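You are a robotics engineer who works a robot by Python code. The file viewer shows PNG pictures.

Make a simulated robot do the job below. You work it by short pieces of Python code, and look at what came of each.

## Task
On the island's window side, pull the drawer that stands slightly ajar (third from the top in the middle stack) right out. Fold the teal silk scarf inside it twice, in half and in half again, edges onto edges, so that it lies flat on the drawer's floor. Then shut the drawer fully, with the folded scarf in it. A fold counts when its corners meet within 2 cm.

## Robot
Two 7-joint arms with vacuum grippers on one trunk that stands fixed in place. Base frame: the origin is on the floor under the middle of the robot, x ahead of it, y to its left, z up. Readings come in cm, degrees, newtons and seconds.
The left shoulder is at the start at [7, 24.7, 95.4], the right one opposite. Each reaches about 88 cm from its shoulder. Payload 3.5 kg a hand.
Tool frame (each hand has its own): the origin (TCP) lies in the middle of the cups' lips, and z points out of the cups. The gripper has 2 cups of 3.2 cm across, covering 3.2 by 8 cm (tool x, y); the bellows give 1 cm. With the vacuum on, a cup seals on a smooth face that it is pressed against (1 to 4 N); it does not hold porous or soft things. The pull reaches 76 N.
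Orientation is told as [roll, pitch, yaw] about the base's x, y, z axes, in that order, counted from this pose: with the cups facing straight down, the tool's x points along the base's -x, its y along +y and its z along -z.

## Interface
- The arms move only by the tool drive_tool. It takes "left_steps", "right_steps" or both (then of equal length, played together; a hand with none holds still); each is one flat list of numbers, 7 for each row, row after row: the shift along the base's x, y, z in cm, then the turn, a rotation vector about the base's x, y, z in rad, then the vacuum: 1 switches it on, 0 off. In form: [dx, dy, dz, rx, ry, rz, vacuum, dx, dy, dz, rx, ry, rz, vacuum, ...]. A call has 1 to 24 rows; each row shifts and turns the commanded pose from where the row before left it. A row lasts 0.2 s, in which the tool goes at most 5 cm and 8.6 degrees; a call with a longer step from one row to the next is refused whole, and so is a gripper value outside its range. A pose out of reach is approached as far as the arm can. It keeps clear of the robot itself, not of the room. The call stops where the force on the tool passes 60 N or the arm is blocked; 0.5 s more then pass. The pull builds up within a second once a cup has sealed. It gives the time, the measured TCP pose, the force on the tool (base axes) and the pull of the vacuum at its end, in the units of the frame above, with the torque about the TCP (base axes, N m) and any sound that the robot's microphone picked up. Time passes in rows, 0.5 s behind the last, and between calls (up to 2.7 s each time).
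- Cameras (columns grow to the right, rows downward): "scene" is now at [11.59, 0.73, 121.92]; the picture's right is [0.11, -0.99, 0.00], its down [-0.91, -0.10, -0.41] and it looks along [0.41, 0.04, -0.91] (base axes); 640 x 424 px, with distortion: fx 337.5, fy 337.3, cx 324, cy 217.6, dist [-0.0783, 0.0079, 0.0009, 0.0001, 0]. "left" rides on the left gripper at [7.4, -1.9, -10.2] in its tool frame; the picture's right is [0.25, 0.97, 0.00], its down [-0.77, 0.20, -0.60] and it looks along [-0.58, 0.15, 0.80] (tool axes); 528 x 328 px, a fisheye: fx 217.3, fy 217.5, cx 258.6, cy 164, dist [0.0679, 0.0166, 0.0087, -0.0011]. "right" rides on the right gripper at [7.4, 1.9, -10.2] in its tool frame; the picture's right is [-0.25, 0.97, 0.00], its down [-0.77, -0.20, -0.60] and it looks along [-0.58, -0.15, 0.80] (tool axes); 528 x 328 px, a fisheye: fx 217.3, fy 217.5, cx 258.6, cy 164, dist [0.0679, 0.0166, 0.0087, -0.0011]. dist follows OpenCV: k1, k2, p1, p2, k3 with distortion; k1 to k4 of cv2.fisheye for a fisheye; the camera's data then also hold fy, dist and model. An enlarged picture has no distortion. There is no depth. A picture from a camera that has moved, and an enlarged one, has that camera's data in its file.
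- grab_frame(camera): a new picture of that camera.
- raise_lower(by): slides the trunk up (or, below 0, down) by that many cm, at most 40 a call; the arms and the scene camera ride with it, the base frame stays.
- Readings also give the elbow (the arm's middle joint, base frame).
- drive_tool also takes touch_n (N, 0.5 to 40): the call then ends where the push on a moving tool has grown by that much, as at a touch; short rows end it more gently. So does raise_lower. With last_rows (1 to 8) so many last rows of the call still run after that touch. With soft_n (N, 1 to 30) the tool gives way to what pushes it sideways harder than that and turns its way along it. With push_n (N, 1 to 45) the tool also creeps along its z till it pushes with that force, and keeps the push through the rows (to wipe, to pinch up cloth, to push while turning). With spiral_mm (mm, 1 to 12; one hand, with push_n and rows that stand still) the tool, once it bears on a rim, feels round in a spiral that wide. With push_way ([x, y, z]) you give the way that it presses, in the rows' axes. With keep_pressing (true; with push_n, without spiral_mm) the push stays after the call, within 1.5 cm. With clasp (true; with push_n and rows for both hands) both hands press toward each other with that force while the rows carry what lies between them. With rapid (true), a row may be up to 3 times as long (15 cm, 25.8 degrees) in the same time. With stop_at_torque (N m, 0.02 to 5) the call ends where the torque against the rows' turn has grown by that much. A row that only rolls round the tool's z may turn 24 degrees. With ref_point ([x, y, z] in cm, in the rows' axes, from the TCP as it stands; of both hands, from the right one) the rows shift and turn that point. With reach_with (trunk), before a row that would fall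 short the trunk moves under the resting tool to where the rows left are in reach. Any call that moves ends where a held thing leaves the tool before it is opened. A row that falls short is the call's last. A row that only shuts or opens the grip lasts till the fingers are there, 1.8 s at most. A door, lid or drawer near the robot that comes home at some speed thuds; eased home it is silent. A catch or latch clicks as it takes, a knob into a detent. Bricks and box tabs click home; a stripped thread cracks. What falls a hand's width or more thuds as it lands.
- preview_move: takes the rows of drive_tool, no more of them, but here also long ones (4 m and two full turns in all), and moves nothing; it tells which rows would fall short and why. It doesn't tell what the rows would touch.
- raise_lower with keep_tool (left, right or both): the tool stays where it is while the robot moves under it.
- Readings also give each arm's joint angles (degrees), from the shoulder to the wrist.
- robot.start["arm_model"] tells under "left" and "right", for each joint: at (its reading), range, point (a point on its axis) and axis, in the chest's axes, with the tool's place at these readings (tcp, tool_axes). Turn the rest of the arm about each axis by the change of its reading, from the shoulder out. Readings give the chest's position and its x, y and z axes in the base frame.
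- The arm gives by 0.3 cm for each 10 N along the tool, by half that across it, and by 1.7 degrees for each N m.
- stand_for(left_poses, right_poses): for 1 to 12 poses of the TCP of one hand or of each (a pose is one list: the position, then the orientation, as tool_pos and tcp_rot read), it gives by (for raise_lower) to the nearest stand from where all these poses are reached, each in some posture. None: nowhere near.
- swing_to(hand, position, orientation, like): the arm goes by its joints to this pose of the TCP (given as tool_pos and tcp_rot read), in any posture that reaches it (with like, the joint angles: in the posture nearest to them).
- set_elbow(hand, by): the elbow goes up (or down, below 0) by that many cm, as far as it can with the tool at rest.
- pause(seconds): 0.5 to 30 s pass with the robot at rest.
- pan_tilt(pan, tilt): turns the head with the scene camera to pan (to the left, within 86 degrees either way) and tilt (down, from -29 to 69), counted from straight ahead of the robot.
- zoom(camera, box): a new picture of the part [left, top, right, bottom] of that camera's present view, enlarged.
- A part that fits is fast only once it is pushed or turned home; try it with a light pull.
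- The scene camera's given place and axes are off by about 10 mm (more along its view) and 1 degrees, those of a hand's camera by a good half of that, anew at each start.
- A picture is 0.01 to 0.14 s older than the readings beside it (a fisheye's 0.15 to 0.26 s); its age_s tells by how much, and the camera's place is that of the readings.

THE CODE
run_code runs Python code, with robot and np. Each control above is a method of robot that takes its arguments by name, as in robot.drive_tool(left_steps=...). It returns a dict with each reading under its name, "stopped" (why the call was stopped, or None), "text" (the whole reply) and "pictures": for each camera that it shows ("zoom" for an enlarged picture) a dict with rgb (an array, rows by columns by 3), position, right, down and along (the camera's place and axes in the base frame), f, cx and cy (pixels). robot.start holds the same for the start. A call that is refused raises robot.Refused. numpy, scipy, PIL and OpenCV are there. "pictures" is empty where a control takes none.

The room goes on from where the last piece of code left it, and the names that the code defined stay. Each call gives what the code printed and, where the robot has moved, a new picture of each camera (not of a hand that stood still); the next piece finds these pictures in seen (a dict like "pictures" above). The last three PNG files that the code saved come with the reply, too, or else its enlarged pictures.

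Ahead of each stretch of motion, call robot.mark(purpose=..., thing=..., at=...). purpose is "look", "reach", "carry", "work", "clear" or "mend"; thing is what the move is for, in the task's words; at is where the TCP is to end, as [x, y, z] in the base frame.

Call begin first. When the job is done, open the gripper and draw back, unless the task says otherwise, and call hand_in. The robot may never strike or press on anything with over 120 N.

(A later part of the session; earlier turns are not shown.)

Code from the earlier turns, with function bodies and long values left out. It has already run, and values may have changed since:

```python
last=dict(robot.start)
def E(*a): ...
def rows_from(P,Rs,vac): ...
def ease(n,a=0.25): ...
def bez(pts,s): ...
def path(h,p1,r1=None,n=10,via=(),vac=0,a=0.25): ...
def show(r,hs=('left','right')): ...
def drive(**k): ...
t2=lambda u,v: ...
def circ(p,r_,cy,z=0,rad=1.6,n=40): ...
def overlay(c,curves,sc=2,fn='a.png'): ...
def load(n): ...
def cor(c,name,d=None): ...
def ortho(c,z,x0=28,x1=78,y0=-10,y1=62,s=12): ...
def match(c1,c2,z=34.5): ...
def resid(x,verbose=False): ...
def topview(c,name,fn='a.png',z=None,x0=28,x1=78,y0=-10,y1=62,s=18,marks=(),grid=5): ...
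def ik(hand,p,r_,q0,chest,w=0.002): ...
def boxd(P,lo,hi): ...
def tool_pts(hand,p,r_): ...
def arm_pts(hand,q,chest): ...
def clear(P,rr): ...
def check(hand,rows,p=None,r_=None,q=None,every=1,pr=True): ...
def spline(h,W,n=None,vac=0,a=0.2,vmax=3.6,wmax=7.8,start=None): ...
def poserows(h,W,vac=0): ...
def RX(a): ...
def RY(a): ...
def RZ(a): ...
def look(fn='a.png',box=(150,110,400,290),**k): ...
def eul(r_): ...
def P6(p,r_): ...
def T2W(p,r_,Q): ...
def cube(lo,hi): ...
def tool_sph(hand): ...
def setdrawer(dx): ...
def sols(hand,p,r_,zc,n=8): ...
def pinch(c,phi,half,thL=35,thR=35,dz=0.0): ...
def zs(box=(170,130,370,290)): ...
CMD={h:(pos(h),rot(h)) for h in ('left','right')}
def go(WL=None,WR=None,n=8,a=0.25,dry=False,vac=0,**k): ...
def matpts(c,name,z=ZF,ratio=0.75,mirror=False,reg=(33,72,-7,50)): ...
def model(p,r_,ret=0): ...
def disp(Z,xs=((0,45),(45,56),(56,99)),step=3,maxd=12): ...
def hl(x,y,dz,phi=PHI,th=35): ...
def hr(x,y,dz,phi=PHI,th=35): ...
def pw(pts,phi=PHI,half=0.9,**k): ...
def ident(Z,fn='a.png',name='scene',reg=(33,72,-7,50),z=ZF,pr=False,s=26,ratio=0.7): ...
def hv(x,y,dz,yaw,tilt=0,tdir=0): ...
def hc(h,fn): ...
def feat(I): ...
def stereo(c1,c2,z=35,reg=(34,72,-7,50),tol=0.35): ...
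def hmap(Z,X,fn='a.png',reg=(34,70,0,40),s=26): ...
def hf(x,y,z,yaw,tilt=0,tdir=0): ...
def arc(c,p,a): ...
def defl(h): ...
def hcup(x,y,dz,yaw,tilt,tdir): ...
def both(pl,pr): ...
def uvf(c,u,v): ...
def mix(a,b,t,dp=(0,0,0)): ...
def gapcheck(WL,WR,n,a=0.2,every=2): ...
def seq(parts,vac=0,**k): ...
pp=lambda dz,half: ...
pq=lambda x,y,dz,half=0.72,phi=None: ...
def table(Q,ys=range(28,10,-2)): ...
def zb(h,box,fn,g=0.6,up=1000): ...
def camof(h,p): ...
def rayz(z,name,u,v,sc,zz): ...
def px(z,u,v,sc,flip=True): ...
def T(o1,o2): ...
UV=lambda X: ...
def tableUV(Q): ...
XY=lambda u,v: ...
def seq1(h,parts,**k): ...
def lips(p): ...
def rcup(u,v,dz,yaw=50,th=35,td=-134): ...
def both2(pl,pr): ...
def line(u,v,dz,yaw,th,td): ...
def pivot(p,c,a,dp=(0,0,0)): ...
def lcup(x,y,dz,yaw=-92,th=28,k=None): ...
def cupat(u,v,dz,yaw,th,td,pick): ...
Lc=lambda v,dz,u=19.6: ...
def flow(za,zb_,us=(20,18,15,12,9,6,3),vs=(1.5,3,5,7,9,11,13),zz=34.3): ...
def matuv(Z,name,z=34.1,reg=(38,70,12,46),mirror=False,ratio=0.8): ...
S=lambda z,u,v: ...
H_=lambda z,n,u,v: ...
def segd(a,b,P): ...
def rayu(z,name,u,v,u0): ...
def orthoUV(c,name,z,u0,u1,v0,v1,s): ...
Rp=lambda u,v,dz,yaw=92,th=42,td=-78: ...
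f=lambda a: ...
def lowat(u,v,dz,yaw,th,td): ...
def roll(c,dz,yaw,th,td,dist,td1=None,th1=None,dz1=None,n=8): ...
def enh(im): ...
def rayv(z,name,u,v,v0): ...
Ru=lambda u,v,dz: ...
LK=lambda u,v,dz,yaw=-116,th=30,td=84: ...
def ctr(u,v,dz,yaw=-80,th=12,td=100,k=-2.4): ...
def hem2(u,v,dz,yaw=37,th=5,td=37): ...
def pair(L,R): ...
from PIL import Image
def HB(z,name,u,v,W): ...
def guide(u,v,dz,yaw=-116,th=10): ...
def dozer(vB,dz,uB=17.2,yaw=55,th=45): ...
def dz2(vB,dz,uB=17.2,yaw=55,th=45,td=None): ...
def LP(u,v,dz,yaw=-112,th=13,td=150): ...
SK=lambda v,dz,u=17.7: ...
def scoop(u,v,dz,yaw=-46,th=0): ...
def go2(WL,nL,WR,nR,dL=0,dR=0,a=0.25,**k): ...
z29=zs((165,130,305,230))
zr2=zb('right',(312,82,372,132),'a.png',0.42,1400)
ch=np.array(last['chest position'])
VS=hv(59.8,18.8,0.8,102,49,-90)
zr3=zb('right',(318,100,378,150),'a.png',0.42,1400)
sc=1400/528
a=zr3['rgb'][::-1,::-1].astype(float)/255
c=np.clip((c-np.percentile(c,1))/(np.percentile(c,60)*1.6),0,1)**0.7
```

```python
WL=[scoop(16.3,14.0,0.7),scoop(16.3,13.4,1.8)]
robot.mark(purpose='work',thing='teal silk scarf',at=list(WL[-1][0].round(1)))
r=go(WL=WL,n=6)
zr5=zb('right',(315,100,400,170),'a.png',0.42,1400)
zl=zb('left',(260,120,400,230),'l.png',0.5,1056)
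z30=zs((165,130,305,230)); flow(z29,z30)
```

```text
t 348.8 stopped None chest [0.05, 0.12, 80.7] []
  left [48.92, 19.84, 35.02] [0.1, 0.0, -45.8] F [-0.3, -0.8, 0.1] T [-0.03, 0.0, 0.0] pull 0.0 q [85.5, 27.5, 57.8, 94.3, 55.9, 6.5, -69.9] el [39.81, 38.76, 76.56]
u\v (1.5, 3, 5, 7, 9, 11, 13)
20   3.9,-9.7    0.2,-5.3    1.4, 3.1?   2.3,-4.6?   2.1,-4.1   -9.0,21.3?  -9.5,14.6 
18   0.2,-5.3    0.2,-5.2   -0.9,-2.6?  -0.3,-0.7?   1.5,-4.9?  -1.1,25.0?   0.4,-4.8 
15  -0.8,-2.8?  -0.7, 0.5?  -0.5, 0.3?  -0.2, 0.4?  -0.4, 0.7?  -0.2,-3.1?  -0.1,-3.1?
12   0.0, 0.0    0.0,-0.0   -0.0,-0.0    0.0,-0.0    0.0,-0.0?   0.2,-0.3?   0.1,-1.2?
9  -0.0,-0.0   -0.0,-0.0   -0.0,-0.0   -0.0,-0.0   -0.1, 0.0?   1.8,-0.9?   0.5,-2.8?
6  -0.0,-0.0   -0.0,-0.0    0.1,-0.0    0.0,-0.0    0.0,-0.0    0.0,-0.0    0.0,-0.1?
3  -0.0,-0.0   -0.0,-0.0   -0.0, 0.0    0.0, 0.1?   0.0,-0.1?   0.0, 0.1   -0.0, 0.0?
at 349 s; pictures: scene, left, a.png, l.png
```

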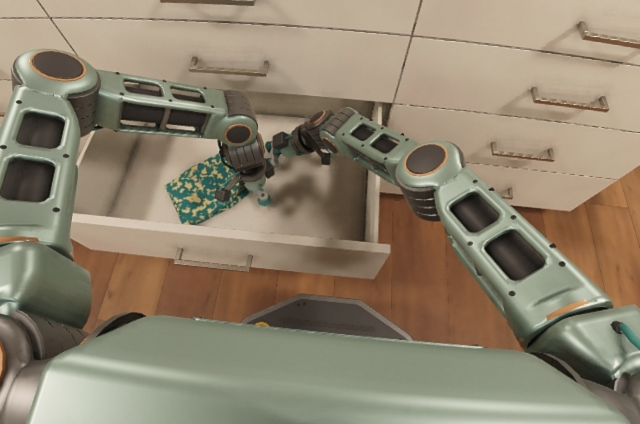

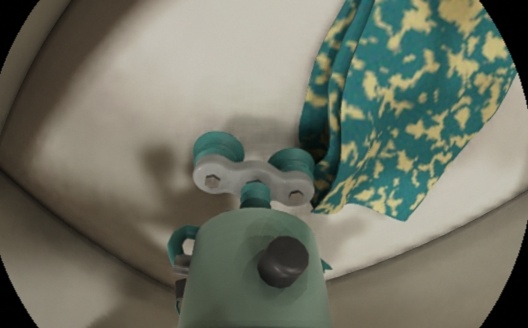

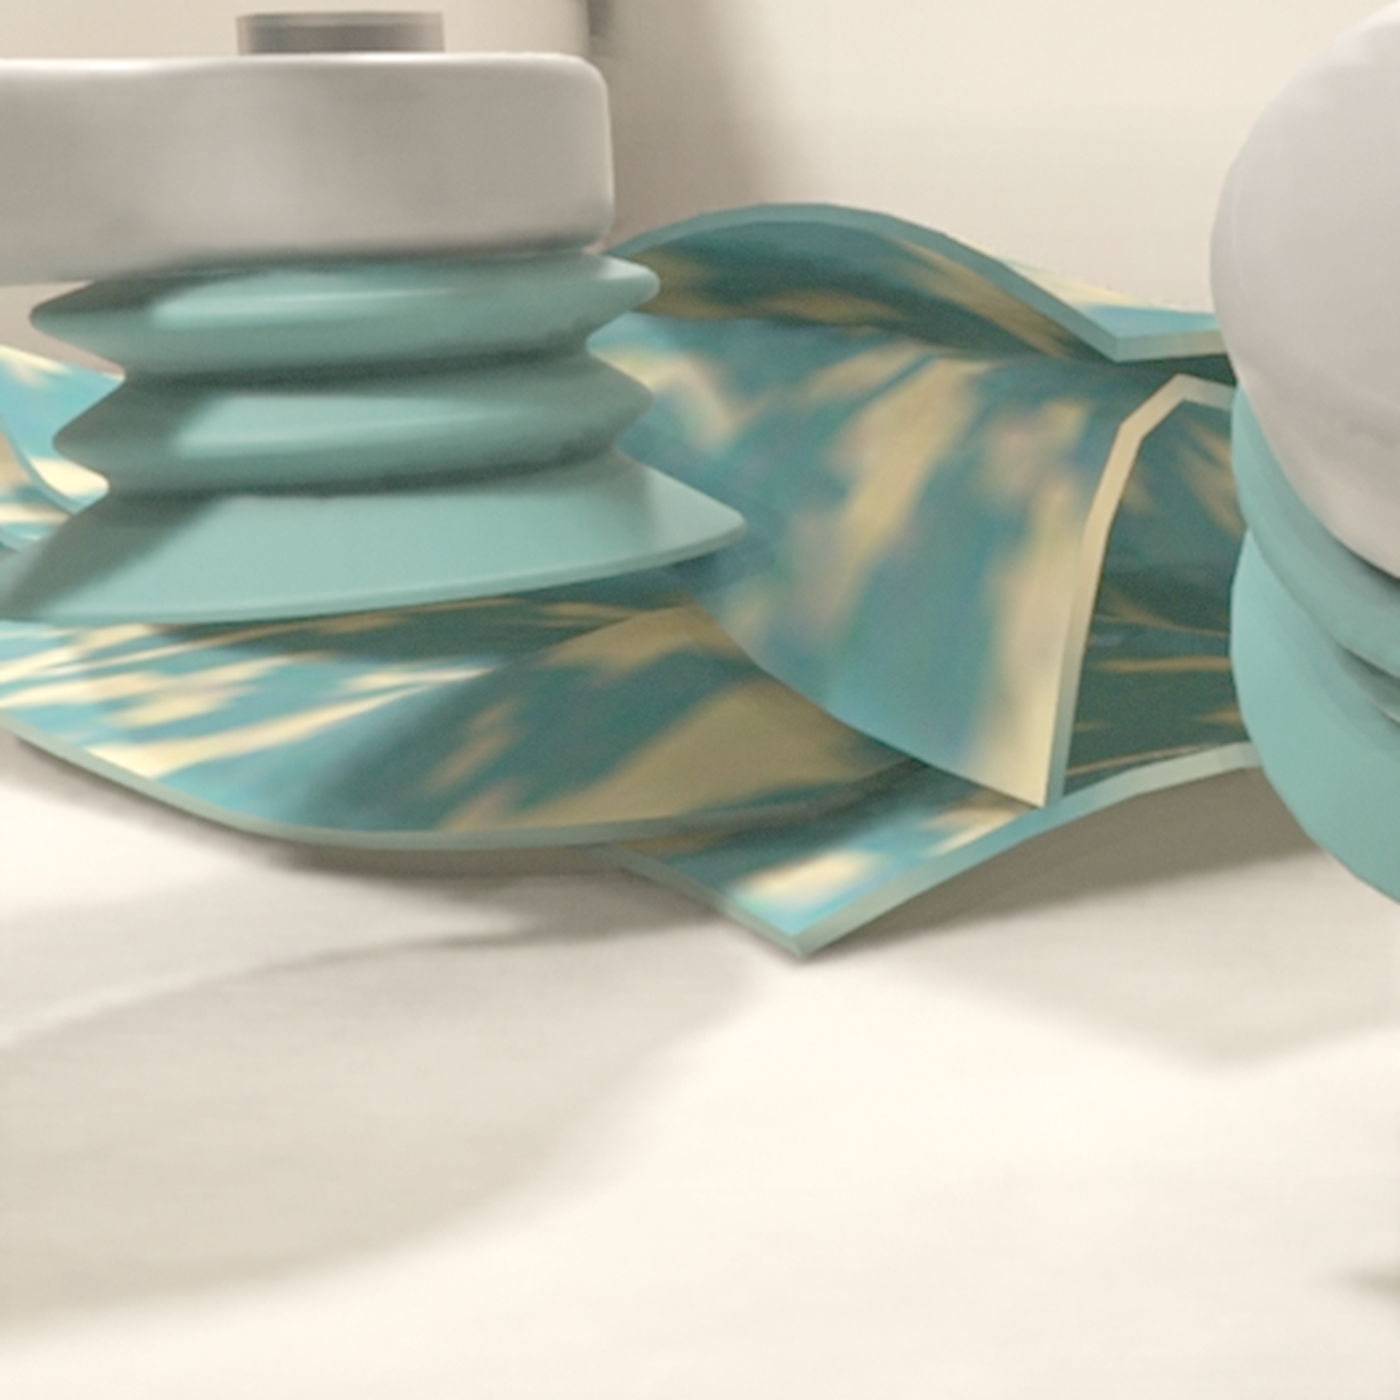

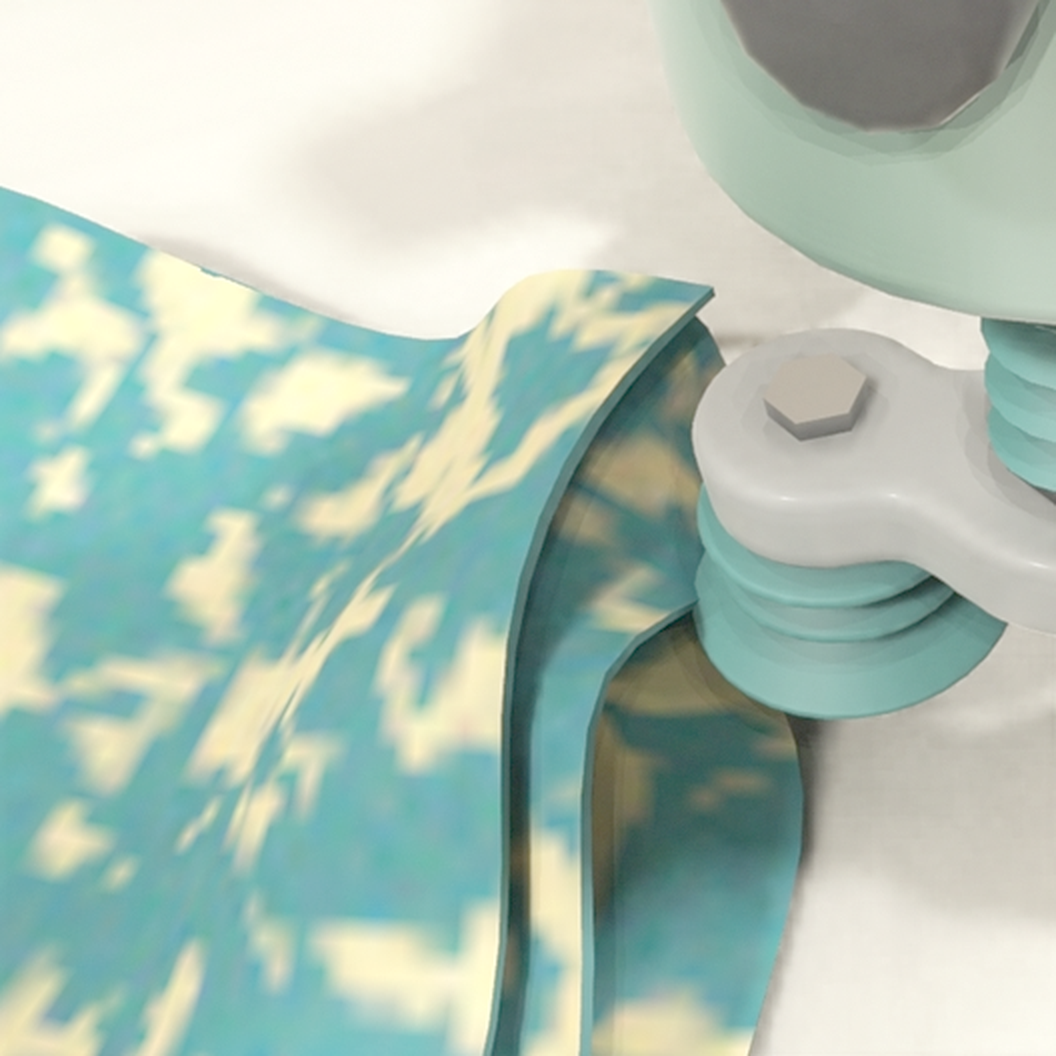

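```python
zr6=zb('right',(318,108,373,150),'a.png',0.42,1400)
a=zr6['rgb'][::-1,::-1].astype(float)/255; c=a[150:380,60:528]; c=np.clip((c-np.percentile(c,0.5))/(np.percentile(c,55)*1.8),0,1)**0.65
Image.fromarray((255*c).astype(np.uint8)).resize((1640,805),Image.LANCZOS).save('b.png')
sc=1400/528
print('TL tip',np.round(UV(rayz(zr5,'right',805,952,sc,33.3)),1))
for zz in (33.5,33.8):
    print(zz,[np.round(UV(rayz(zr5,'right',u,v,sc,zz)),1)[:2] for u,v in [(150,790),(300,845),(450,848),(600,838),(750,820),(850,798),(910,775)]])
```

```text
TL tip [18.2 13.9  0. ]
33.5 [array([12.3, 15.4]), array([14.6, 15.2]), array([15.3, 14.6]), array([15.8, 14. ]), array([16.1, 13.4]), array([16. , 12.8]), array([15.8, 12.4])]
33.8 [array([13.9, 15.7]), array([16. , 15.5]), array([16.7, 15. ]), array([17.1, 14.4]), array([17.4, 13.8]), array([17.3, 13.3]), array([17.1, 12.9])]
at 349 s; pictures: a.png, b.png
```

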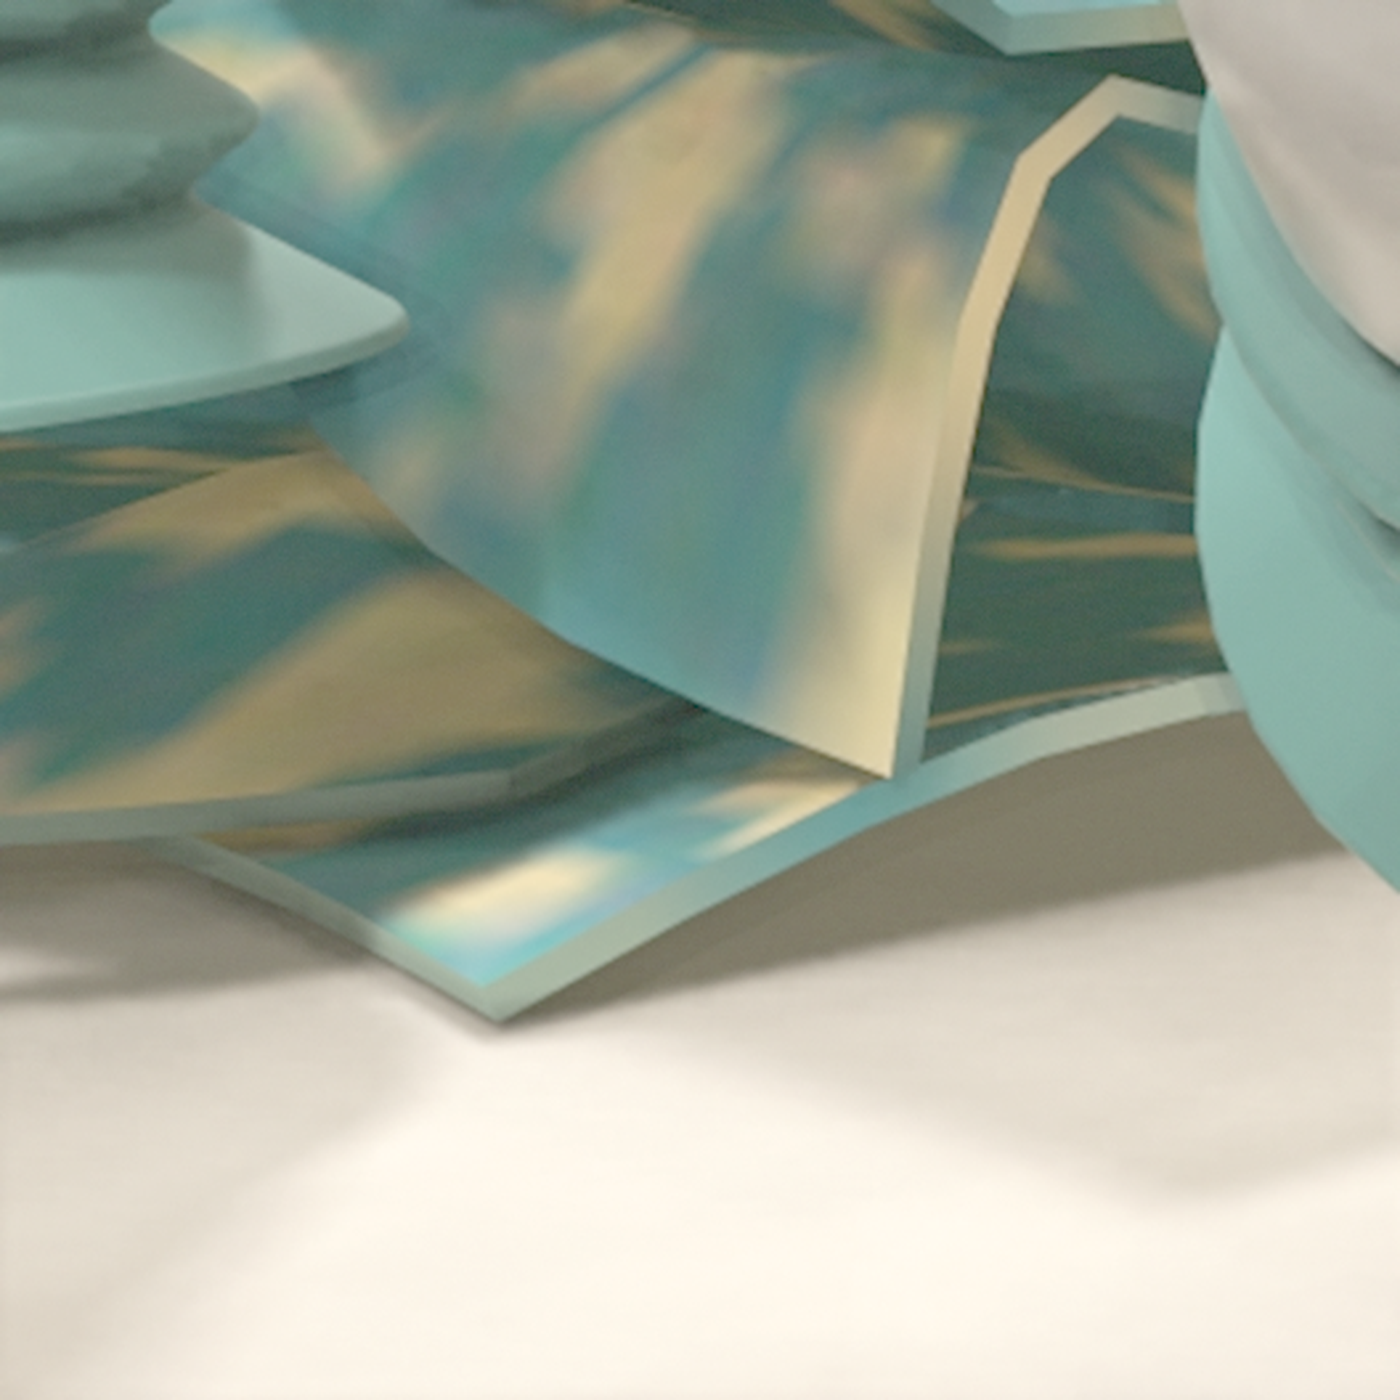

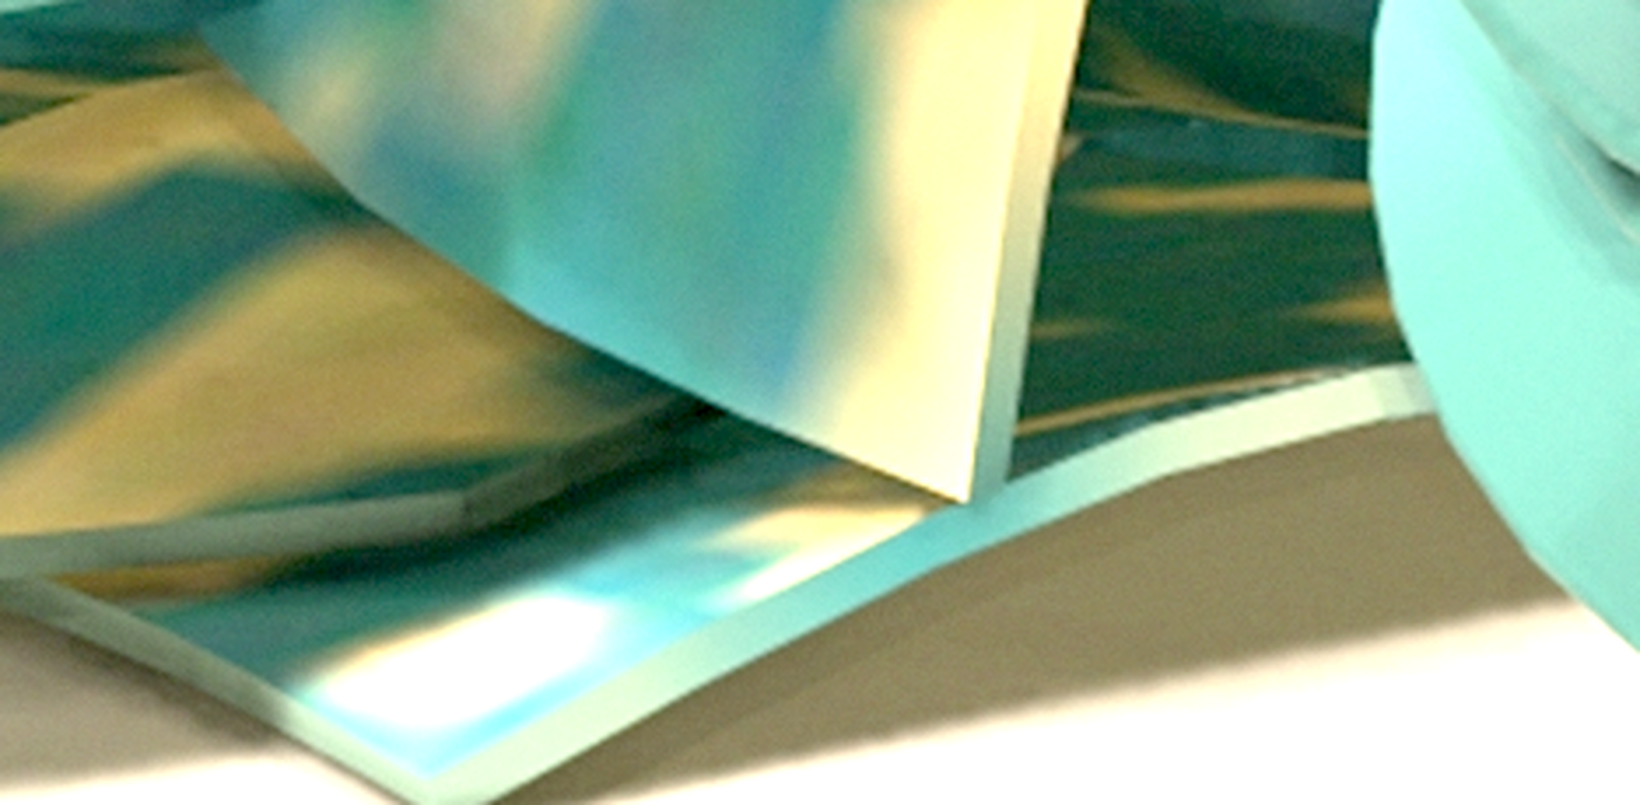

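```python
sc=1400/528
for zz in (33.5,33.65,33.8): print(zz,'BL tip',np.round(UV(rayz(zr6,'right',510,795,sc,zz)),1))
WL=[scoop(14.7,13.5,1.8)]
robot.mark(purpose='work',thing='teal silk scarf',at=list(WL[-1][0].round(1)))
r=go(WL=WL,n=5)
zr7=zb('right',(315,100,400,170),'a.png',0.42,1400)
zl=zb('left',(260,120,400,230),'l.png',0.5,1056)
z31=zs((165,130,305,230)); flow(z30,z31)
```

```text
33.5 BL tip [16.3 13.1  0.2]
33.65 BL tip [16.9 13.4  0.4]
33.8 BL tip [17.6 13.6  0.5]
t 350.1 stopped None chest [0.04, 0.12, 80.7] []
  left [47.64, 20.69, 35.26] [0.1, 0.0, -45.8] F [0.9, 0.0, -0.1] T [0.02, 0.02, -0.04] pull 0.1 q [86.0, 29.7, 57.0, 97.6, 55.6, 8.0, -69.5] el [38.99, 40.1, 77.07]
u\v (1.5, 3, 5, 7, 9, 11, 13)
20  -2.1,-0.1   -0.4, 0.6   -0.4, 0.7   -0.4, 0.8   -2.1, 0.1   -1.9, 0.1   -1.8, 0.0 
18  -2.2,-0.1   -0.4, 0.6   -0.4, 0.6   -2.2, 0.0   -1.9, 0.1   -1.9, 0.1   -1.9, 0.1 
15  -2.2, 0.0   -2.2, 0.0?  -1.4, 1.4?  -2.0, 0.1   -2.0, 0.1   -1.9, 0.0   -1.8, 0.1 
12  -2.0,-0.7?   0.1, 0.1?  -0.0,-0.3?   0.0, 0.0    0.0,-0.3?  -0.3,-0.5   -0.0, 0.6?
9   0.0, 0.0    0.0, 0.0    0.0, 0.0    0.0, 0.0    0.1, 0.2?   1.3,-0.8?  -2.0, 0.1 
6   0.0, 0.0    0.0,-0.0   -0.0, 0.0   -0.0,-0.0   -0.0,-0.0   -0.5, 1.3?  -0.3, 0.3?
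3   0.0, 0.0    0.0, 0.1    0.0,-0.0    0.0,-0.0    0.0, 0.0   -0.0,-0.0   -0.0, 0.0
at 350 s; pictures: scene, left, a.png, l.png
```

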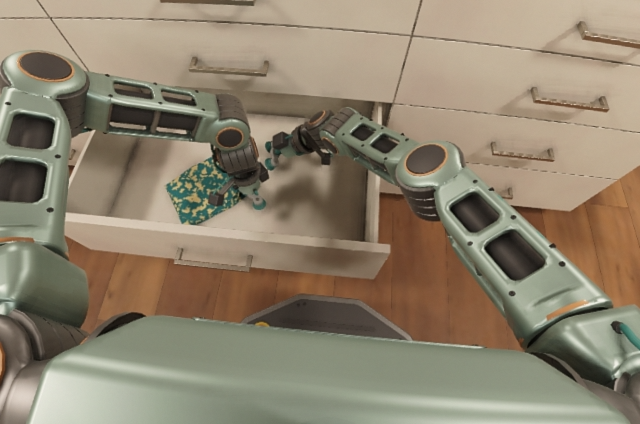

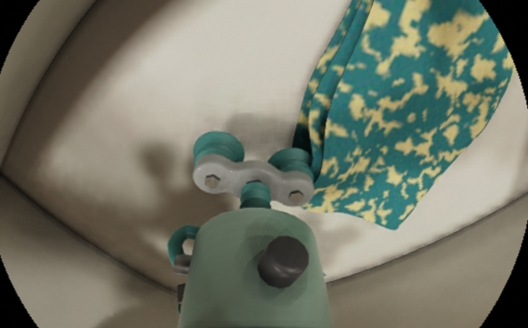

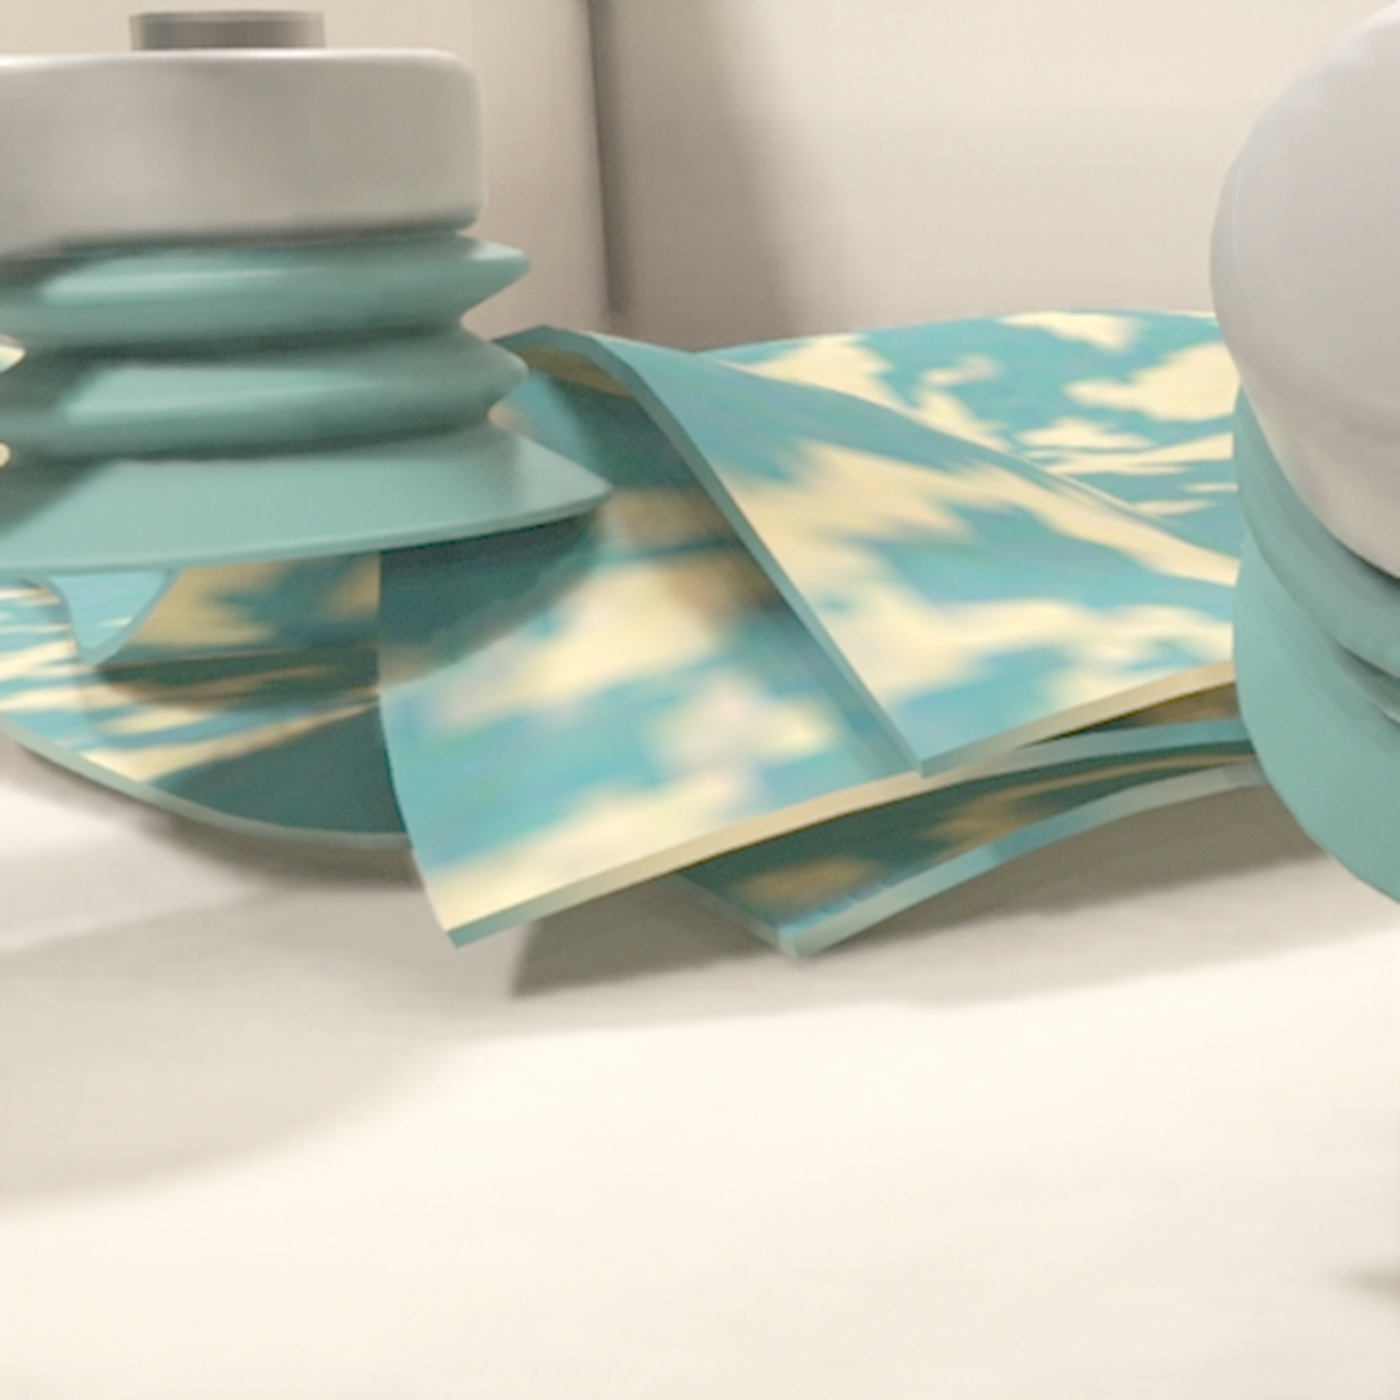

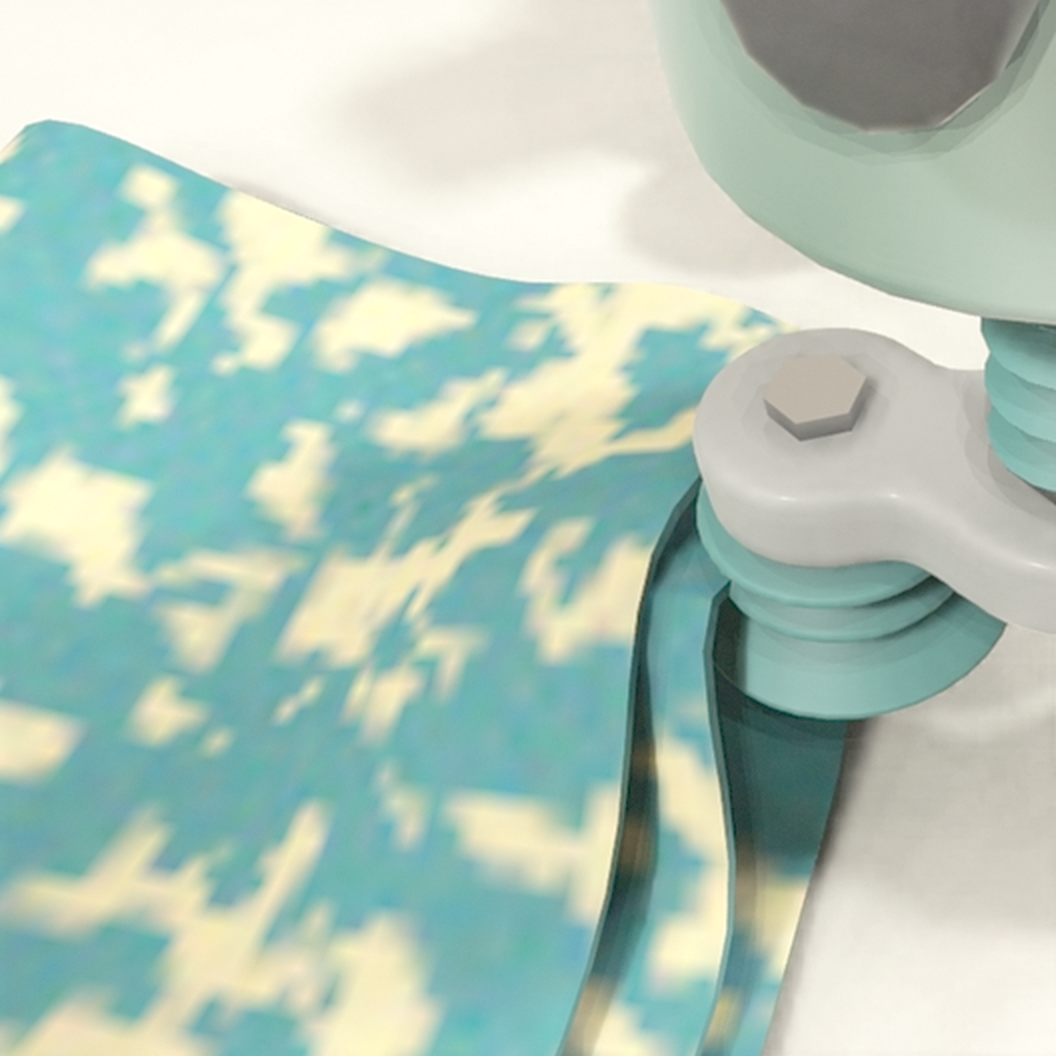

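```python
sc=1400/528
for zz in (33.4,33.55,33.7): print(zz,'BR',np.round(UV(rayz(zr7,'right',458,945,sc,zz)),1))
print('BR shadow',np.round(UV(rayz(zr7,'right',512,997,sc,33.2)),1),'TL',np.round(UV(rayz(zr7,'right',803,957,sc,33.3)),1))
for zz in (33.8,34.0,34.2): print(zz,'TR',np.round(UV(rayz(zr7,'right',922,775,sc,zz)),1))
Image.fromarray(z31['rgb']).save('s.png')
zl=zb('left',(280,0,480,130),'l.png',0.6,1056)
```

```text
33.4 BR [17.  15.   0.1]
33.55 BR [17.6 15.2  0.2]
33.7 BR [18.2 15.3  0.4]
BR shadow [17.4 14.9 -0.1] TL [18.2 13.9  0. ]
33.8 TR [17.  12.8  0.5]
34.0 TR [17.9 13.2  0.7]
34.2 TR [18.8 13.5  0.9]
at 350 s; pictures: s.png, l.png
```

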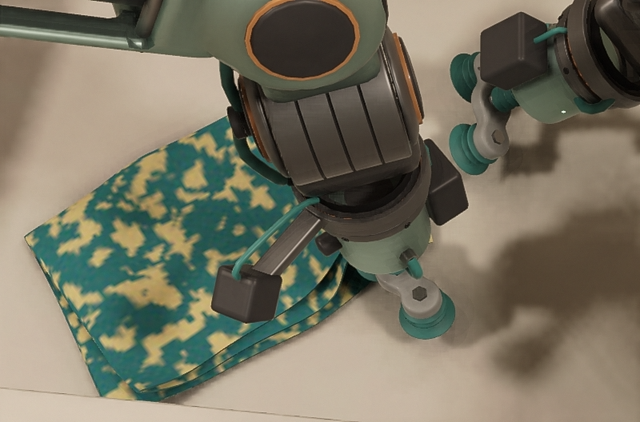

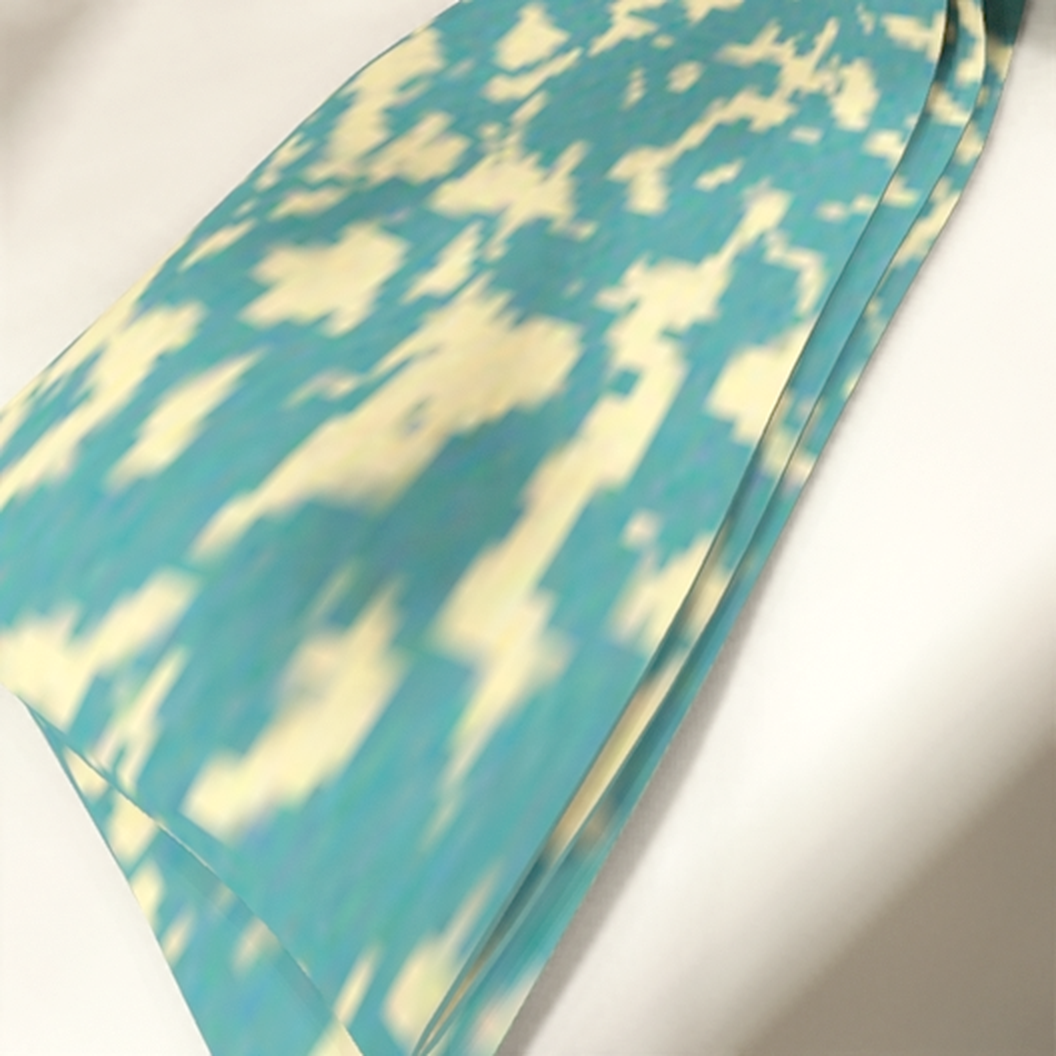

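```python
for u,v,yaw,th,td in [(16.7,11.5,100,46,-80),(16.7,11.5,112,46,-80),(16.7,11.5,120,46,-72),(16.7,11.5,85,46,-80),(16.7,11.5,70,46,-80),(16.7,11.5,128,46,-66),(16.7,11.5,100,46,-66)]:
    p=lowat(u,v,-0.4,yaw,th,td); print(yaw,th,td,[np.round(UV(l),1) for l in lips(p)],'cam z %.1f'%UV(camof('right',p))[2],end=' '); pair(CMD['left'],p)
```

```text
100 46 -80 [array([16.7, 11.5, -0.3]), array([19.4,  7.5, -0.3])] cam z 2.6 gap 1.5 (11, 6) L (4.3, 'front', 9) [ 86.  29.  57.  97.  56.   8. -70.] 0.0 R (5.1, 'cab', 8) [  66.  -23.   47.   24.    6.  -38. -103.] 1.7
112 46 -80 [array([16.7, 11.5, -0.3]), array([18.7,  7.2,  0.4])] cam z 2.8 gap 1.3 (11, 6) L (4.3, 'front', 9) [ 86.  29.  57.  97.  56.   8. -70.] 0.0 R (5.0, 'cab', 8) [  66.  -23.   47.   24.    6.  -37. -115.] 1.7
120 46 -72 [array([16.7, 11.5, -0.3]), array([18.1,  7. ,  0.4])] cam z 2.8 gap 1.6 (0, 0) L (4.3, 'front', 9) [ 86.  29.  57.  97.  56.   8. -70.] 0.0 R (3.7, 'cab', 8) [  67.  -23.   46.   24.    5.  -42. -119.] 2.8
85 46 -80 [array([13.4, 14.9,  0.6]), array([16.7, 11.5, -0.3])] cam z 3.6 gap -2.6 (11, 5) L (4.3, 'front', 9) [ 86.  29.  57.  97.  56.   8. -70.] 0.0 R (7.2, 'wallR', 9) [  66.  -18.   64.   36.   23.  -28. -105.] 0.0
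70 46 -80 [array([13. , 14. ,  1.4]), array([16.7, 11.5, -0.3])] cam z 4.9 gap -2.8 (11, 5) L (4.3, 'front', 9) [ 86.  29.  57.  97.  56.   8. -70.] 0.0 R (7.3, 'front', 8) [ 65. -20.  69.  33.  28. -28. -96.] 0.0
128 46 -66 [array([16.7, 11.5, -0.3]), array([17.5,  6.8,  0.5])] cam z 2.9 gap 1.5 (0, 0) L (4.3, 'front', 9) [ 86.  29.  57.  97.  56.   8. -70.] 0.0 R (2.8, 'cab', 8) [  68.  -23.   44.   25.    4.  -44. -124.] 3.7
100 46 -66 [array([14.4, 15.6,  0.5]), array([16.7, 11.5, -0.3])] cam z 3.5 gap -1.9 (0, 0) L (4.3, 'front', 9) [ 86.  29.  57.  97.  56.   8. -70.] 0.0 R (6.5, 'cab', 8) [ 68. -23.  44.  27.   6. -47. -96.] 0.7
at 350 s; pictures: none, as the robot has not moved
```

```python
def pairv(L,R):
    o={}
    for h,p in (('left',L),('right',R)):
        q,e=ik(h,*p,np.array(last[h+'_joint angles']) if h=='left' else np.array([67,-8,66,60,16,10,-100.]),ch); A,a_=tool_pts(h,*p); B,b_=arm_pts(h,q,ch); o[h]=(np.vstack([A,B]),np.r_[a_,b_],min(clear(A,a_),clear(B,b_)),e,q)
    D=np.linalg.norm(o['left'][0][:,None]-o['right'][0][None],axis=2)-o['left'][1][:,None]-o['right'][1][None]; i=np.unravel_index(D.argmin(),D.shape)
    return round(D.min(),1),tuple(int(k) for k in i),o['left'][2],o['right'][2],round(o['right'][3],1),np.round(o['right'][4][[1,3]])
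for ly in (-46,-70,-85):
    Lp_=ctr(14.7-1.6*np.radians(-46-ly),15.1,1.8,ly,0,0,k=2.4)
    for u,v,yaw,th,td in [(16.9,11.8,93,46,-95),(16.9,11.8,83,46,-105),(16.9,11.8,73,46,-115),(17.3,12.4,98,46,-90)]:
        print(ly,u,v,yaw,td,pairv(Lp_,lowat(u,v,-0.4,yaw,th,td)))
```

```text
-46 16.9 11.8 93 -95 (np.float64(-0.1), (11, 6), (4.3, 'front', 9), (6.6, 'wallR', 9), np.float64(0.0), array([-19.,  32.]))
-46 16.9 11.8 83 -105 (np.float64(-1.1), (11, 6), (4.3, 'front', 9), (6.0, 'wallR', 9), np.float64(0.0), array([-15.,  43.]))
-46 16.9 11.8 73 -115 (np.float64(-2.1), (11, 6), (4.3, 'front', 9), (5.5, 'wallR', 9), np.float64(0.0), array([-13.,  50.]))
-46 17.3 12.4 98 -90 (np.float64(0.6), (11, 6), (4.3, 'front', 9), (6.5, 'wallR', 9), np.float64(0.0), array([-20.,  29.]))
-70 16.9 11.8 93 -95 (np.float64(1.8), (0, 0), (5.7, 'front', 9), (6.6, 'wallR', 9), np.float64(0.0), array([-19.,  32.]))
-70 16.9 11.8 83 -105 (np.float64(1.0), (11, 6), (5.7, 'front', 9), (6.0, 'wallR', 9), np.float64(0.0), array([-15.,  43.]))
-70 16.9 11.8 73 -115 (np.float64(-0.1), (11, 6), (5.7, 'front', 9), (5.5, 'wallR', 9), np.float64(0.0), array([-13.,  50.]))
-70 17.3 12.4 98 -90 (np.float64(1.6), (0, 0), (5.7, 'front', 9), (6.5, 'wallR', 9), np.float64(0.0), array([-20.,  29.]))
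-85 16.9 11.8 93 -95 (np.float64(2.1), (0, 0), (7.1, 'front', 9), (6.6, 'wallR', 9), np.float64(0.0), array([-19.,  32.]))
-85 16.9 11.8 83 -105 (np.float64(2.1), (0, 0), (7.1, 'front', 9), (6.0, 'wallR', 9), np.float64(0.0), array([-15.,  43.]))
-85 16.9 11.8 73 -115 (np.float64(1.3), (11, 6), (7.1, 'front', 9), (5.5, 'wallR', 9), np.float64(0.0), array([-13.,  50.]))
-85 17.3 12.4 98 -90 (np.float64(1.9), (0, 0), (7.1, 'front', 9), (6.5, 'wallR', 9), np.float64(0.0), array([-20.,  29.]))
at 350 s; pictures: none, as the robot has not moved
```

```python
RP=lambda dz,u=16.9,v=11.7: lowat(u,v,dz,94,46,-95)
WL=[ctr(14.35,15.1,1.8,-58,0,0,k=2.4),ctr(14.0,15.1,1.8,-70,0,0,k=2.4)]
WR=[hv(58.6,20.5,2.3,99,48,-92),RP(2.2),RP(0.9),RP(-0.42)]
print([np.round(UV(l),1) for l in lips(RP(-0.42))])
gapcheck(WL,WR,12,a=0.25)
```

```text
[array([16.9, 11.7, -0.3]), array([20.1,  8.2,  0.2])]
2 [47.7 20.9 35.2] [59.5 19.3 36.4] gap 4.6 (4.4, 'front', 9) (3.2, 'cab', 17) err 0.0 0.0
4 [47.5 21.2 35.2] [58.5 20.7 37.2] gap 3.9 (4.5, 'front', 9) (4.2, 'cab', 17) err 0.0 0.0
6 [47.3 21.5 35.2] [57.  22.9 37.2] gap 2.7 (4.8, 'front', 9) (6.0, 'cab', 17) err 0.0 0.0
8 [47.1 21.8 35.2] [56.  24.4 37. ] gap 1.8 (5.1, 'front', 9) (7.2, 'cab', 17) err 0.0 0.0
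10 [46.9 22.1 35.2] [56.  24.4 35.1] gap 1.8 (5.5, 'front', 9) (7.1, 'wallR', 9) err 0.0 0.0
12 [46.8 22.2 35.2] [56.  24.4 34.4] gap 2.0 (5.6, 'front', 9) (6.7, 'wallR', 9) err 0.0 0.0
every row is in reach
at 350 s; pictures: scene
```

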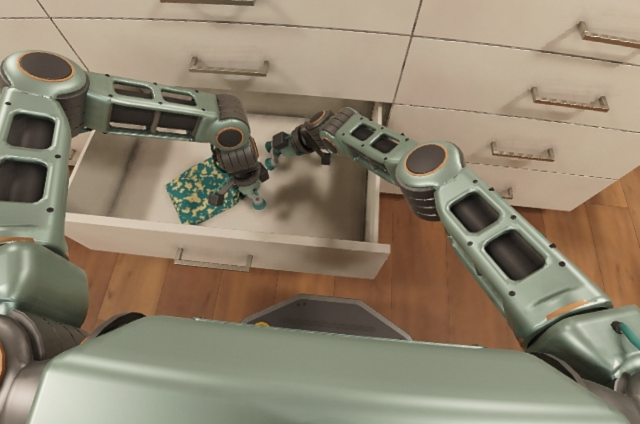

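```python
WR=[hv(58.6,20.5,2.3,99,48,-92),RP(2.2),RP(1.5)]
robot.mark(purpose='reach',thing='teal silk scarf',at=list(WR[-1][0].round(1)))
r=go2(WL,7,WR,9)
zr8=zb('right',(240,50,400,170),'a.png',0.5,1300)
zl=zb('left',(240,90,400,230),'l.png',0.5,1056)
```

```text
t 352.3 stopped None chest [0.11, 0.05, 80.5] []
  left [46.68, 22.09, 35.02] [0.2, -0.1, -69.8] F [-0.2, 0.6, 0.5] T [0.04, -0.03, -0.01] pull 0.0 q [88.5, 30.7, 52.3, 100.3, 52.0, 7.8, -92.3] el [38.83, 40.62, 77.83]
  right [55.96, 24.23, 36.33] [-9.4, -45.5, 97.9] F [0.1, -0.7, 0.1] T [0.02, -0.01, 0.0] pull 0.0 q [68.6, -16.6, 63.5, 38.3, 17.6, -19.0, -115.2] el [37.63, -11.86, 66.88]
at 352 s; pictures: scene, right, left, a.png, l.png
```

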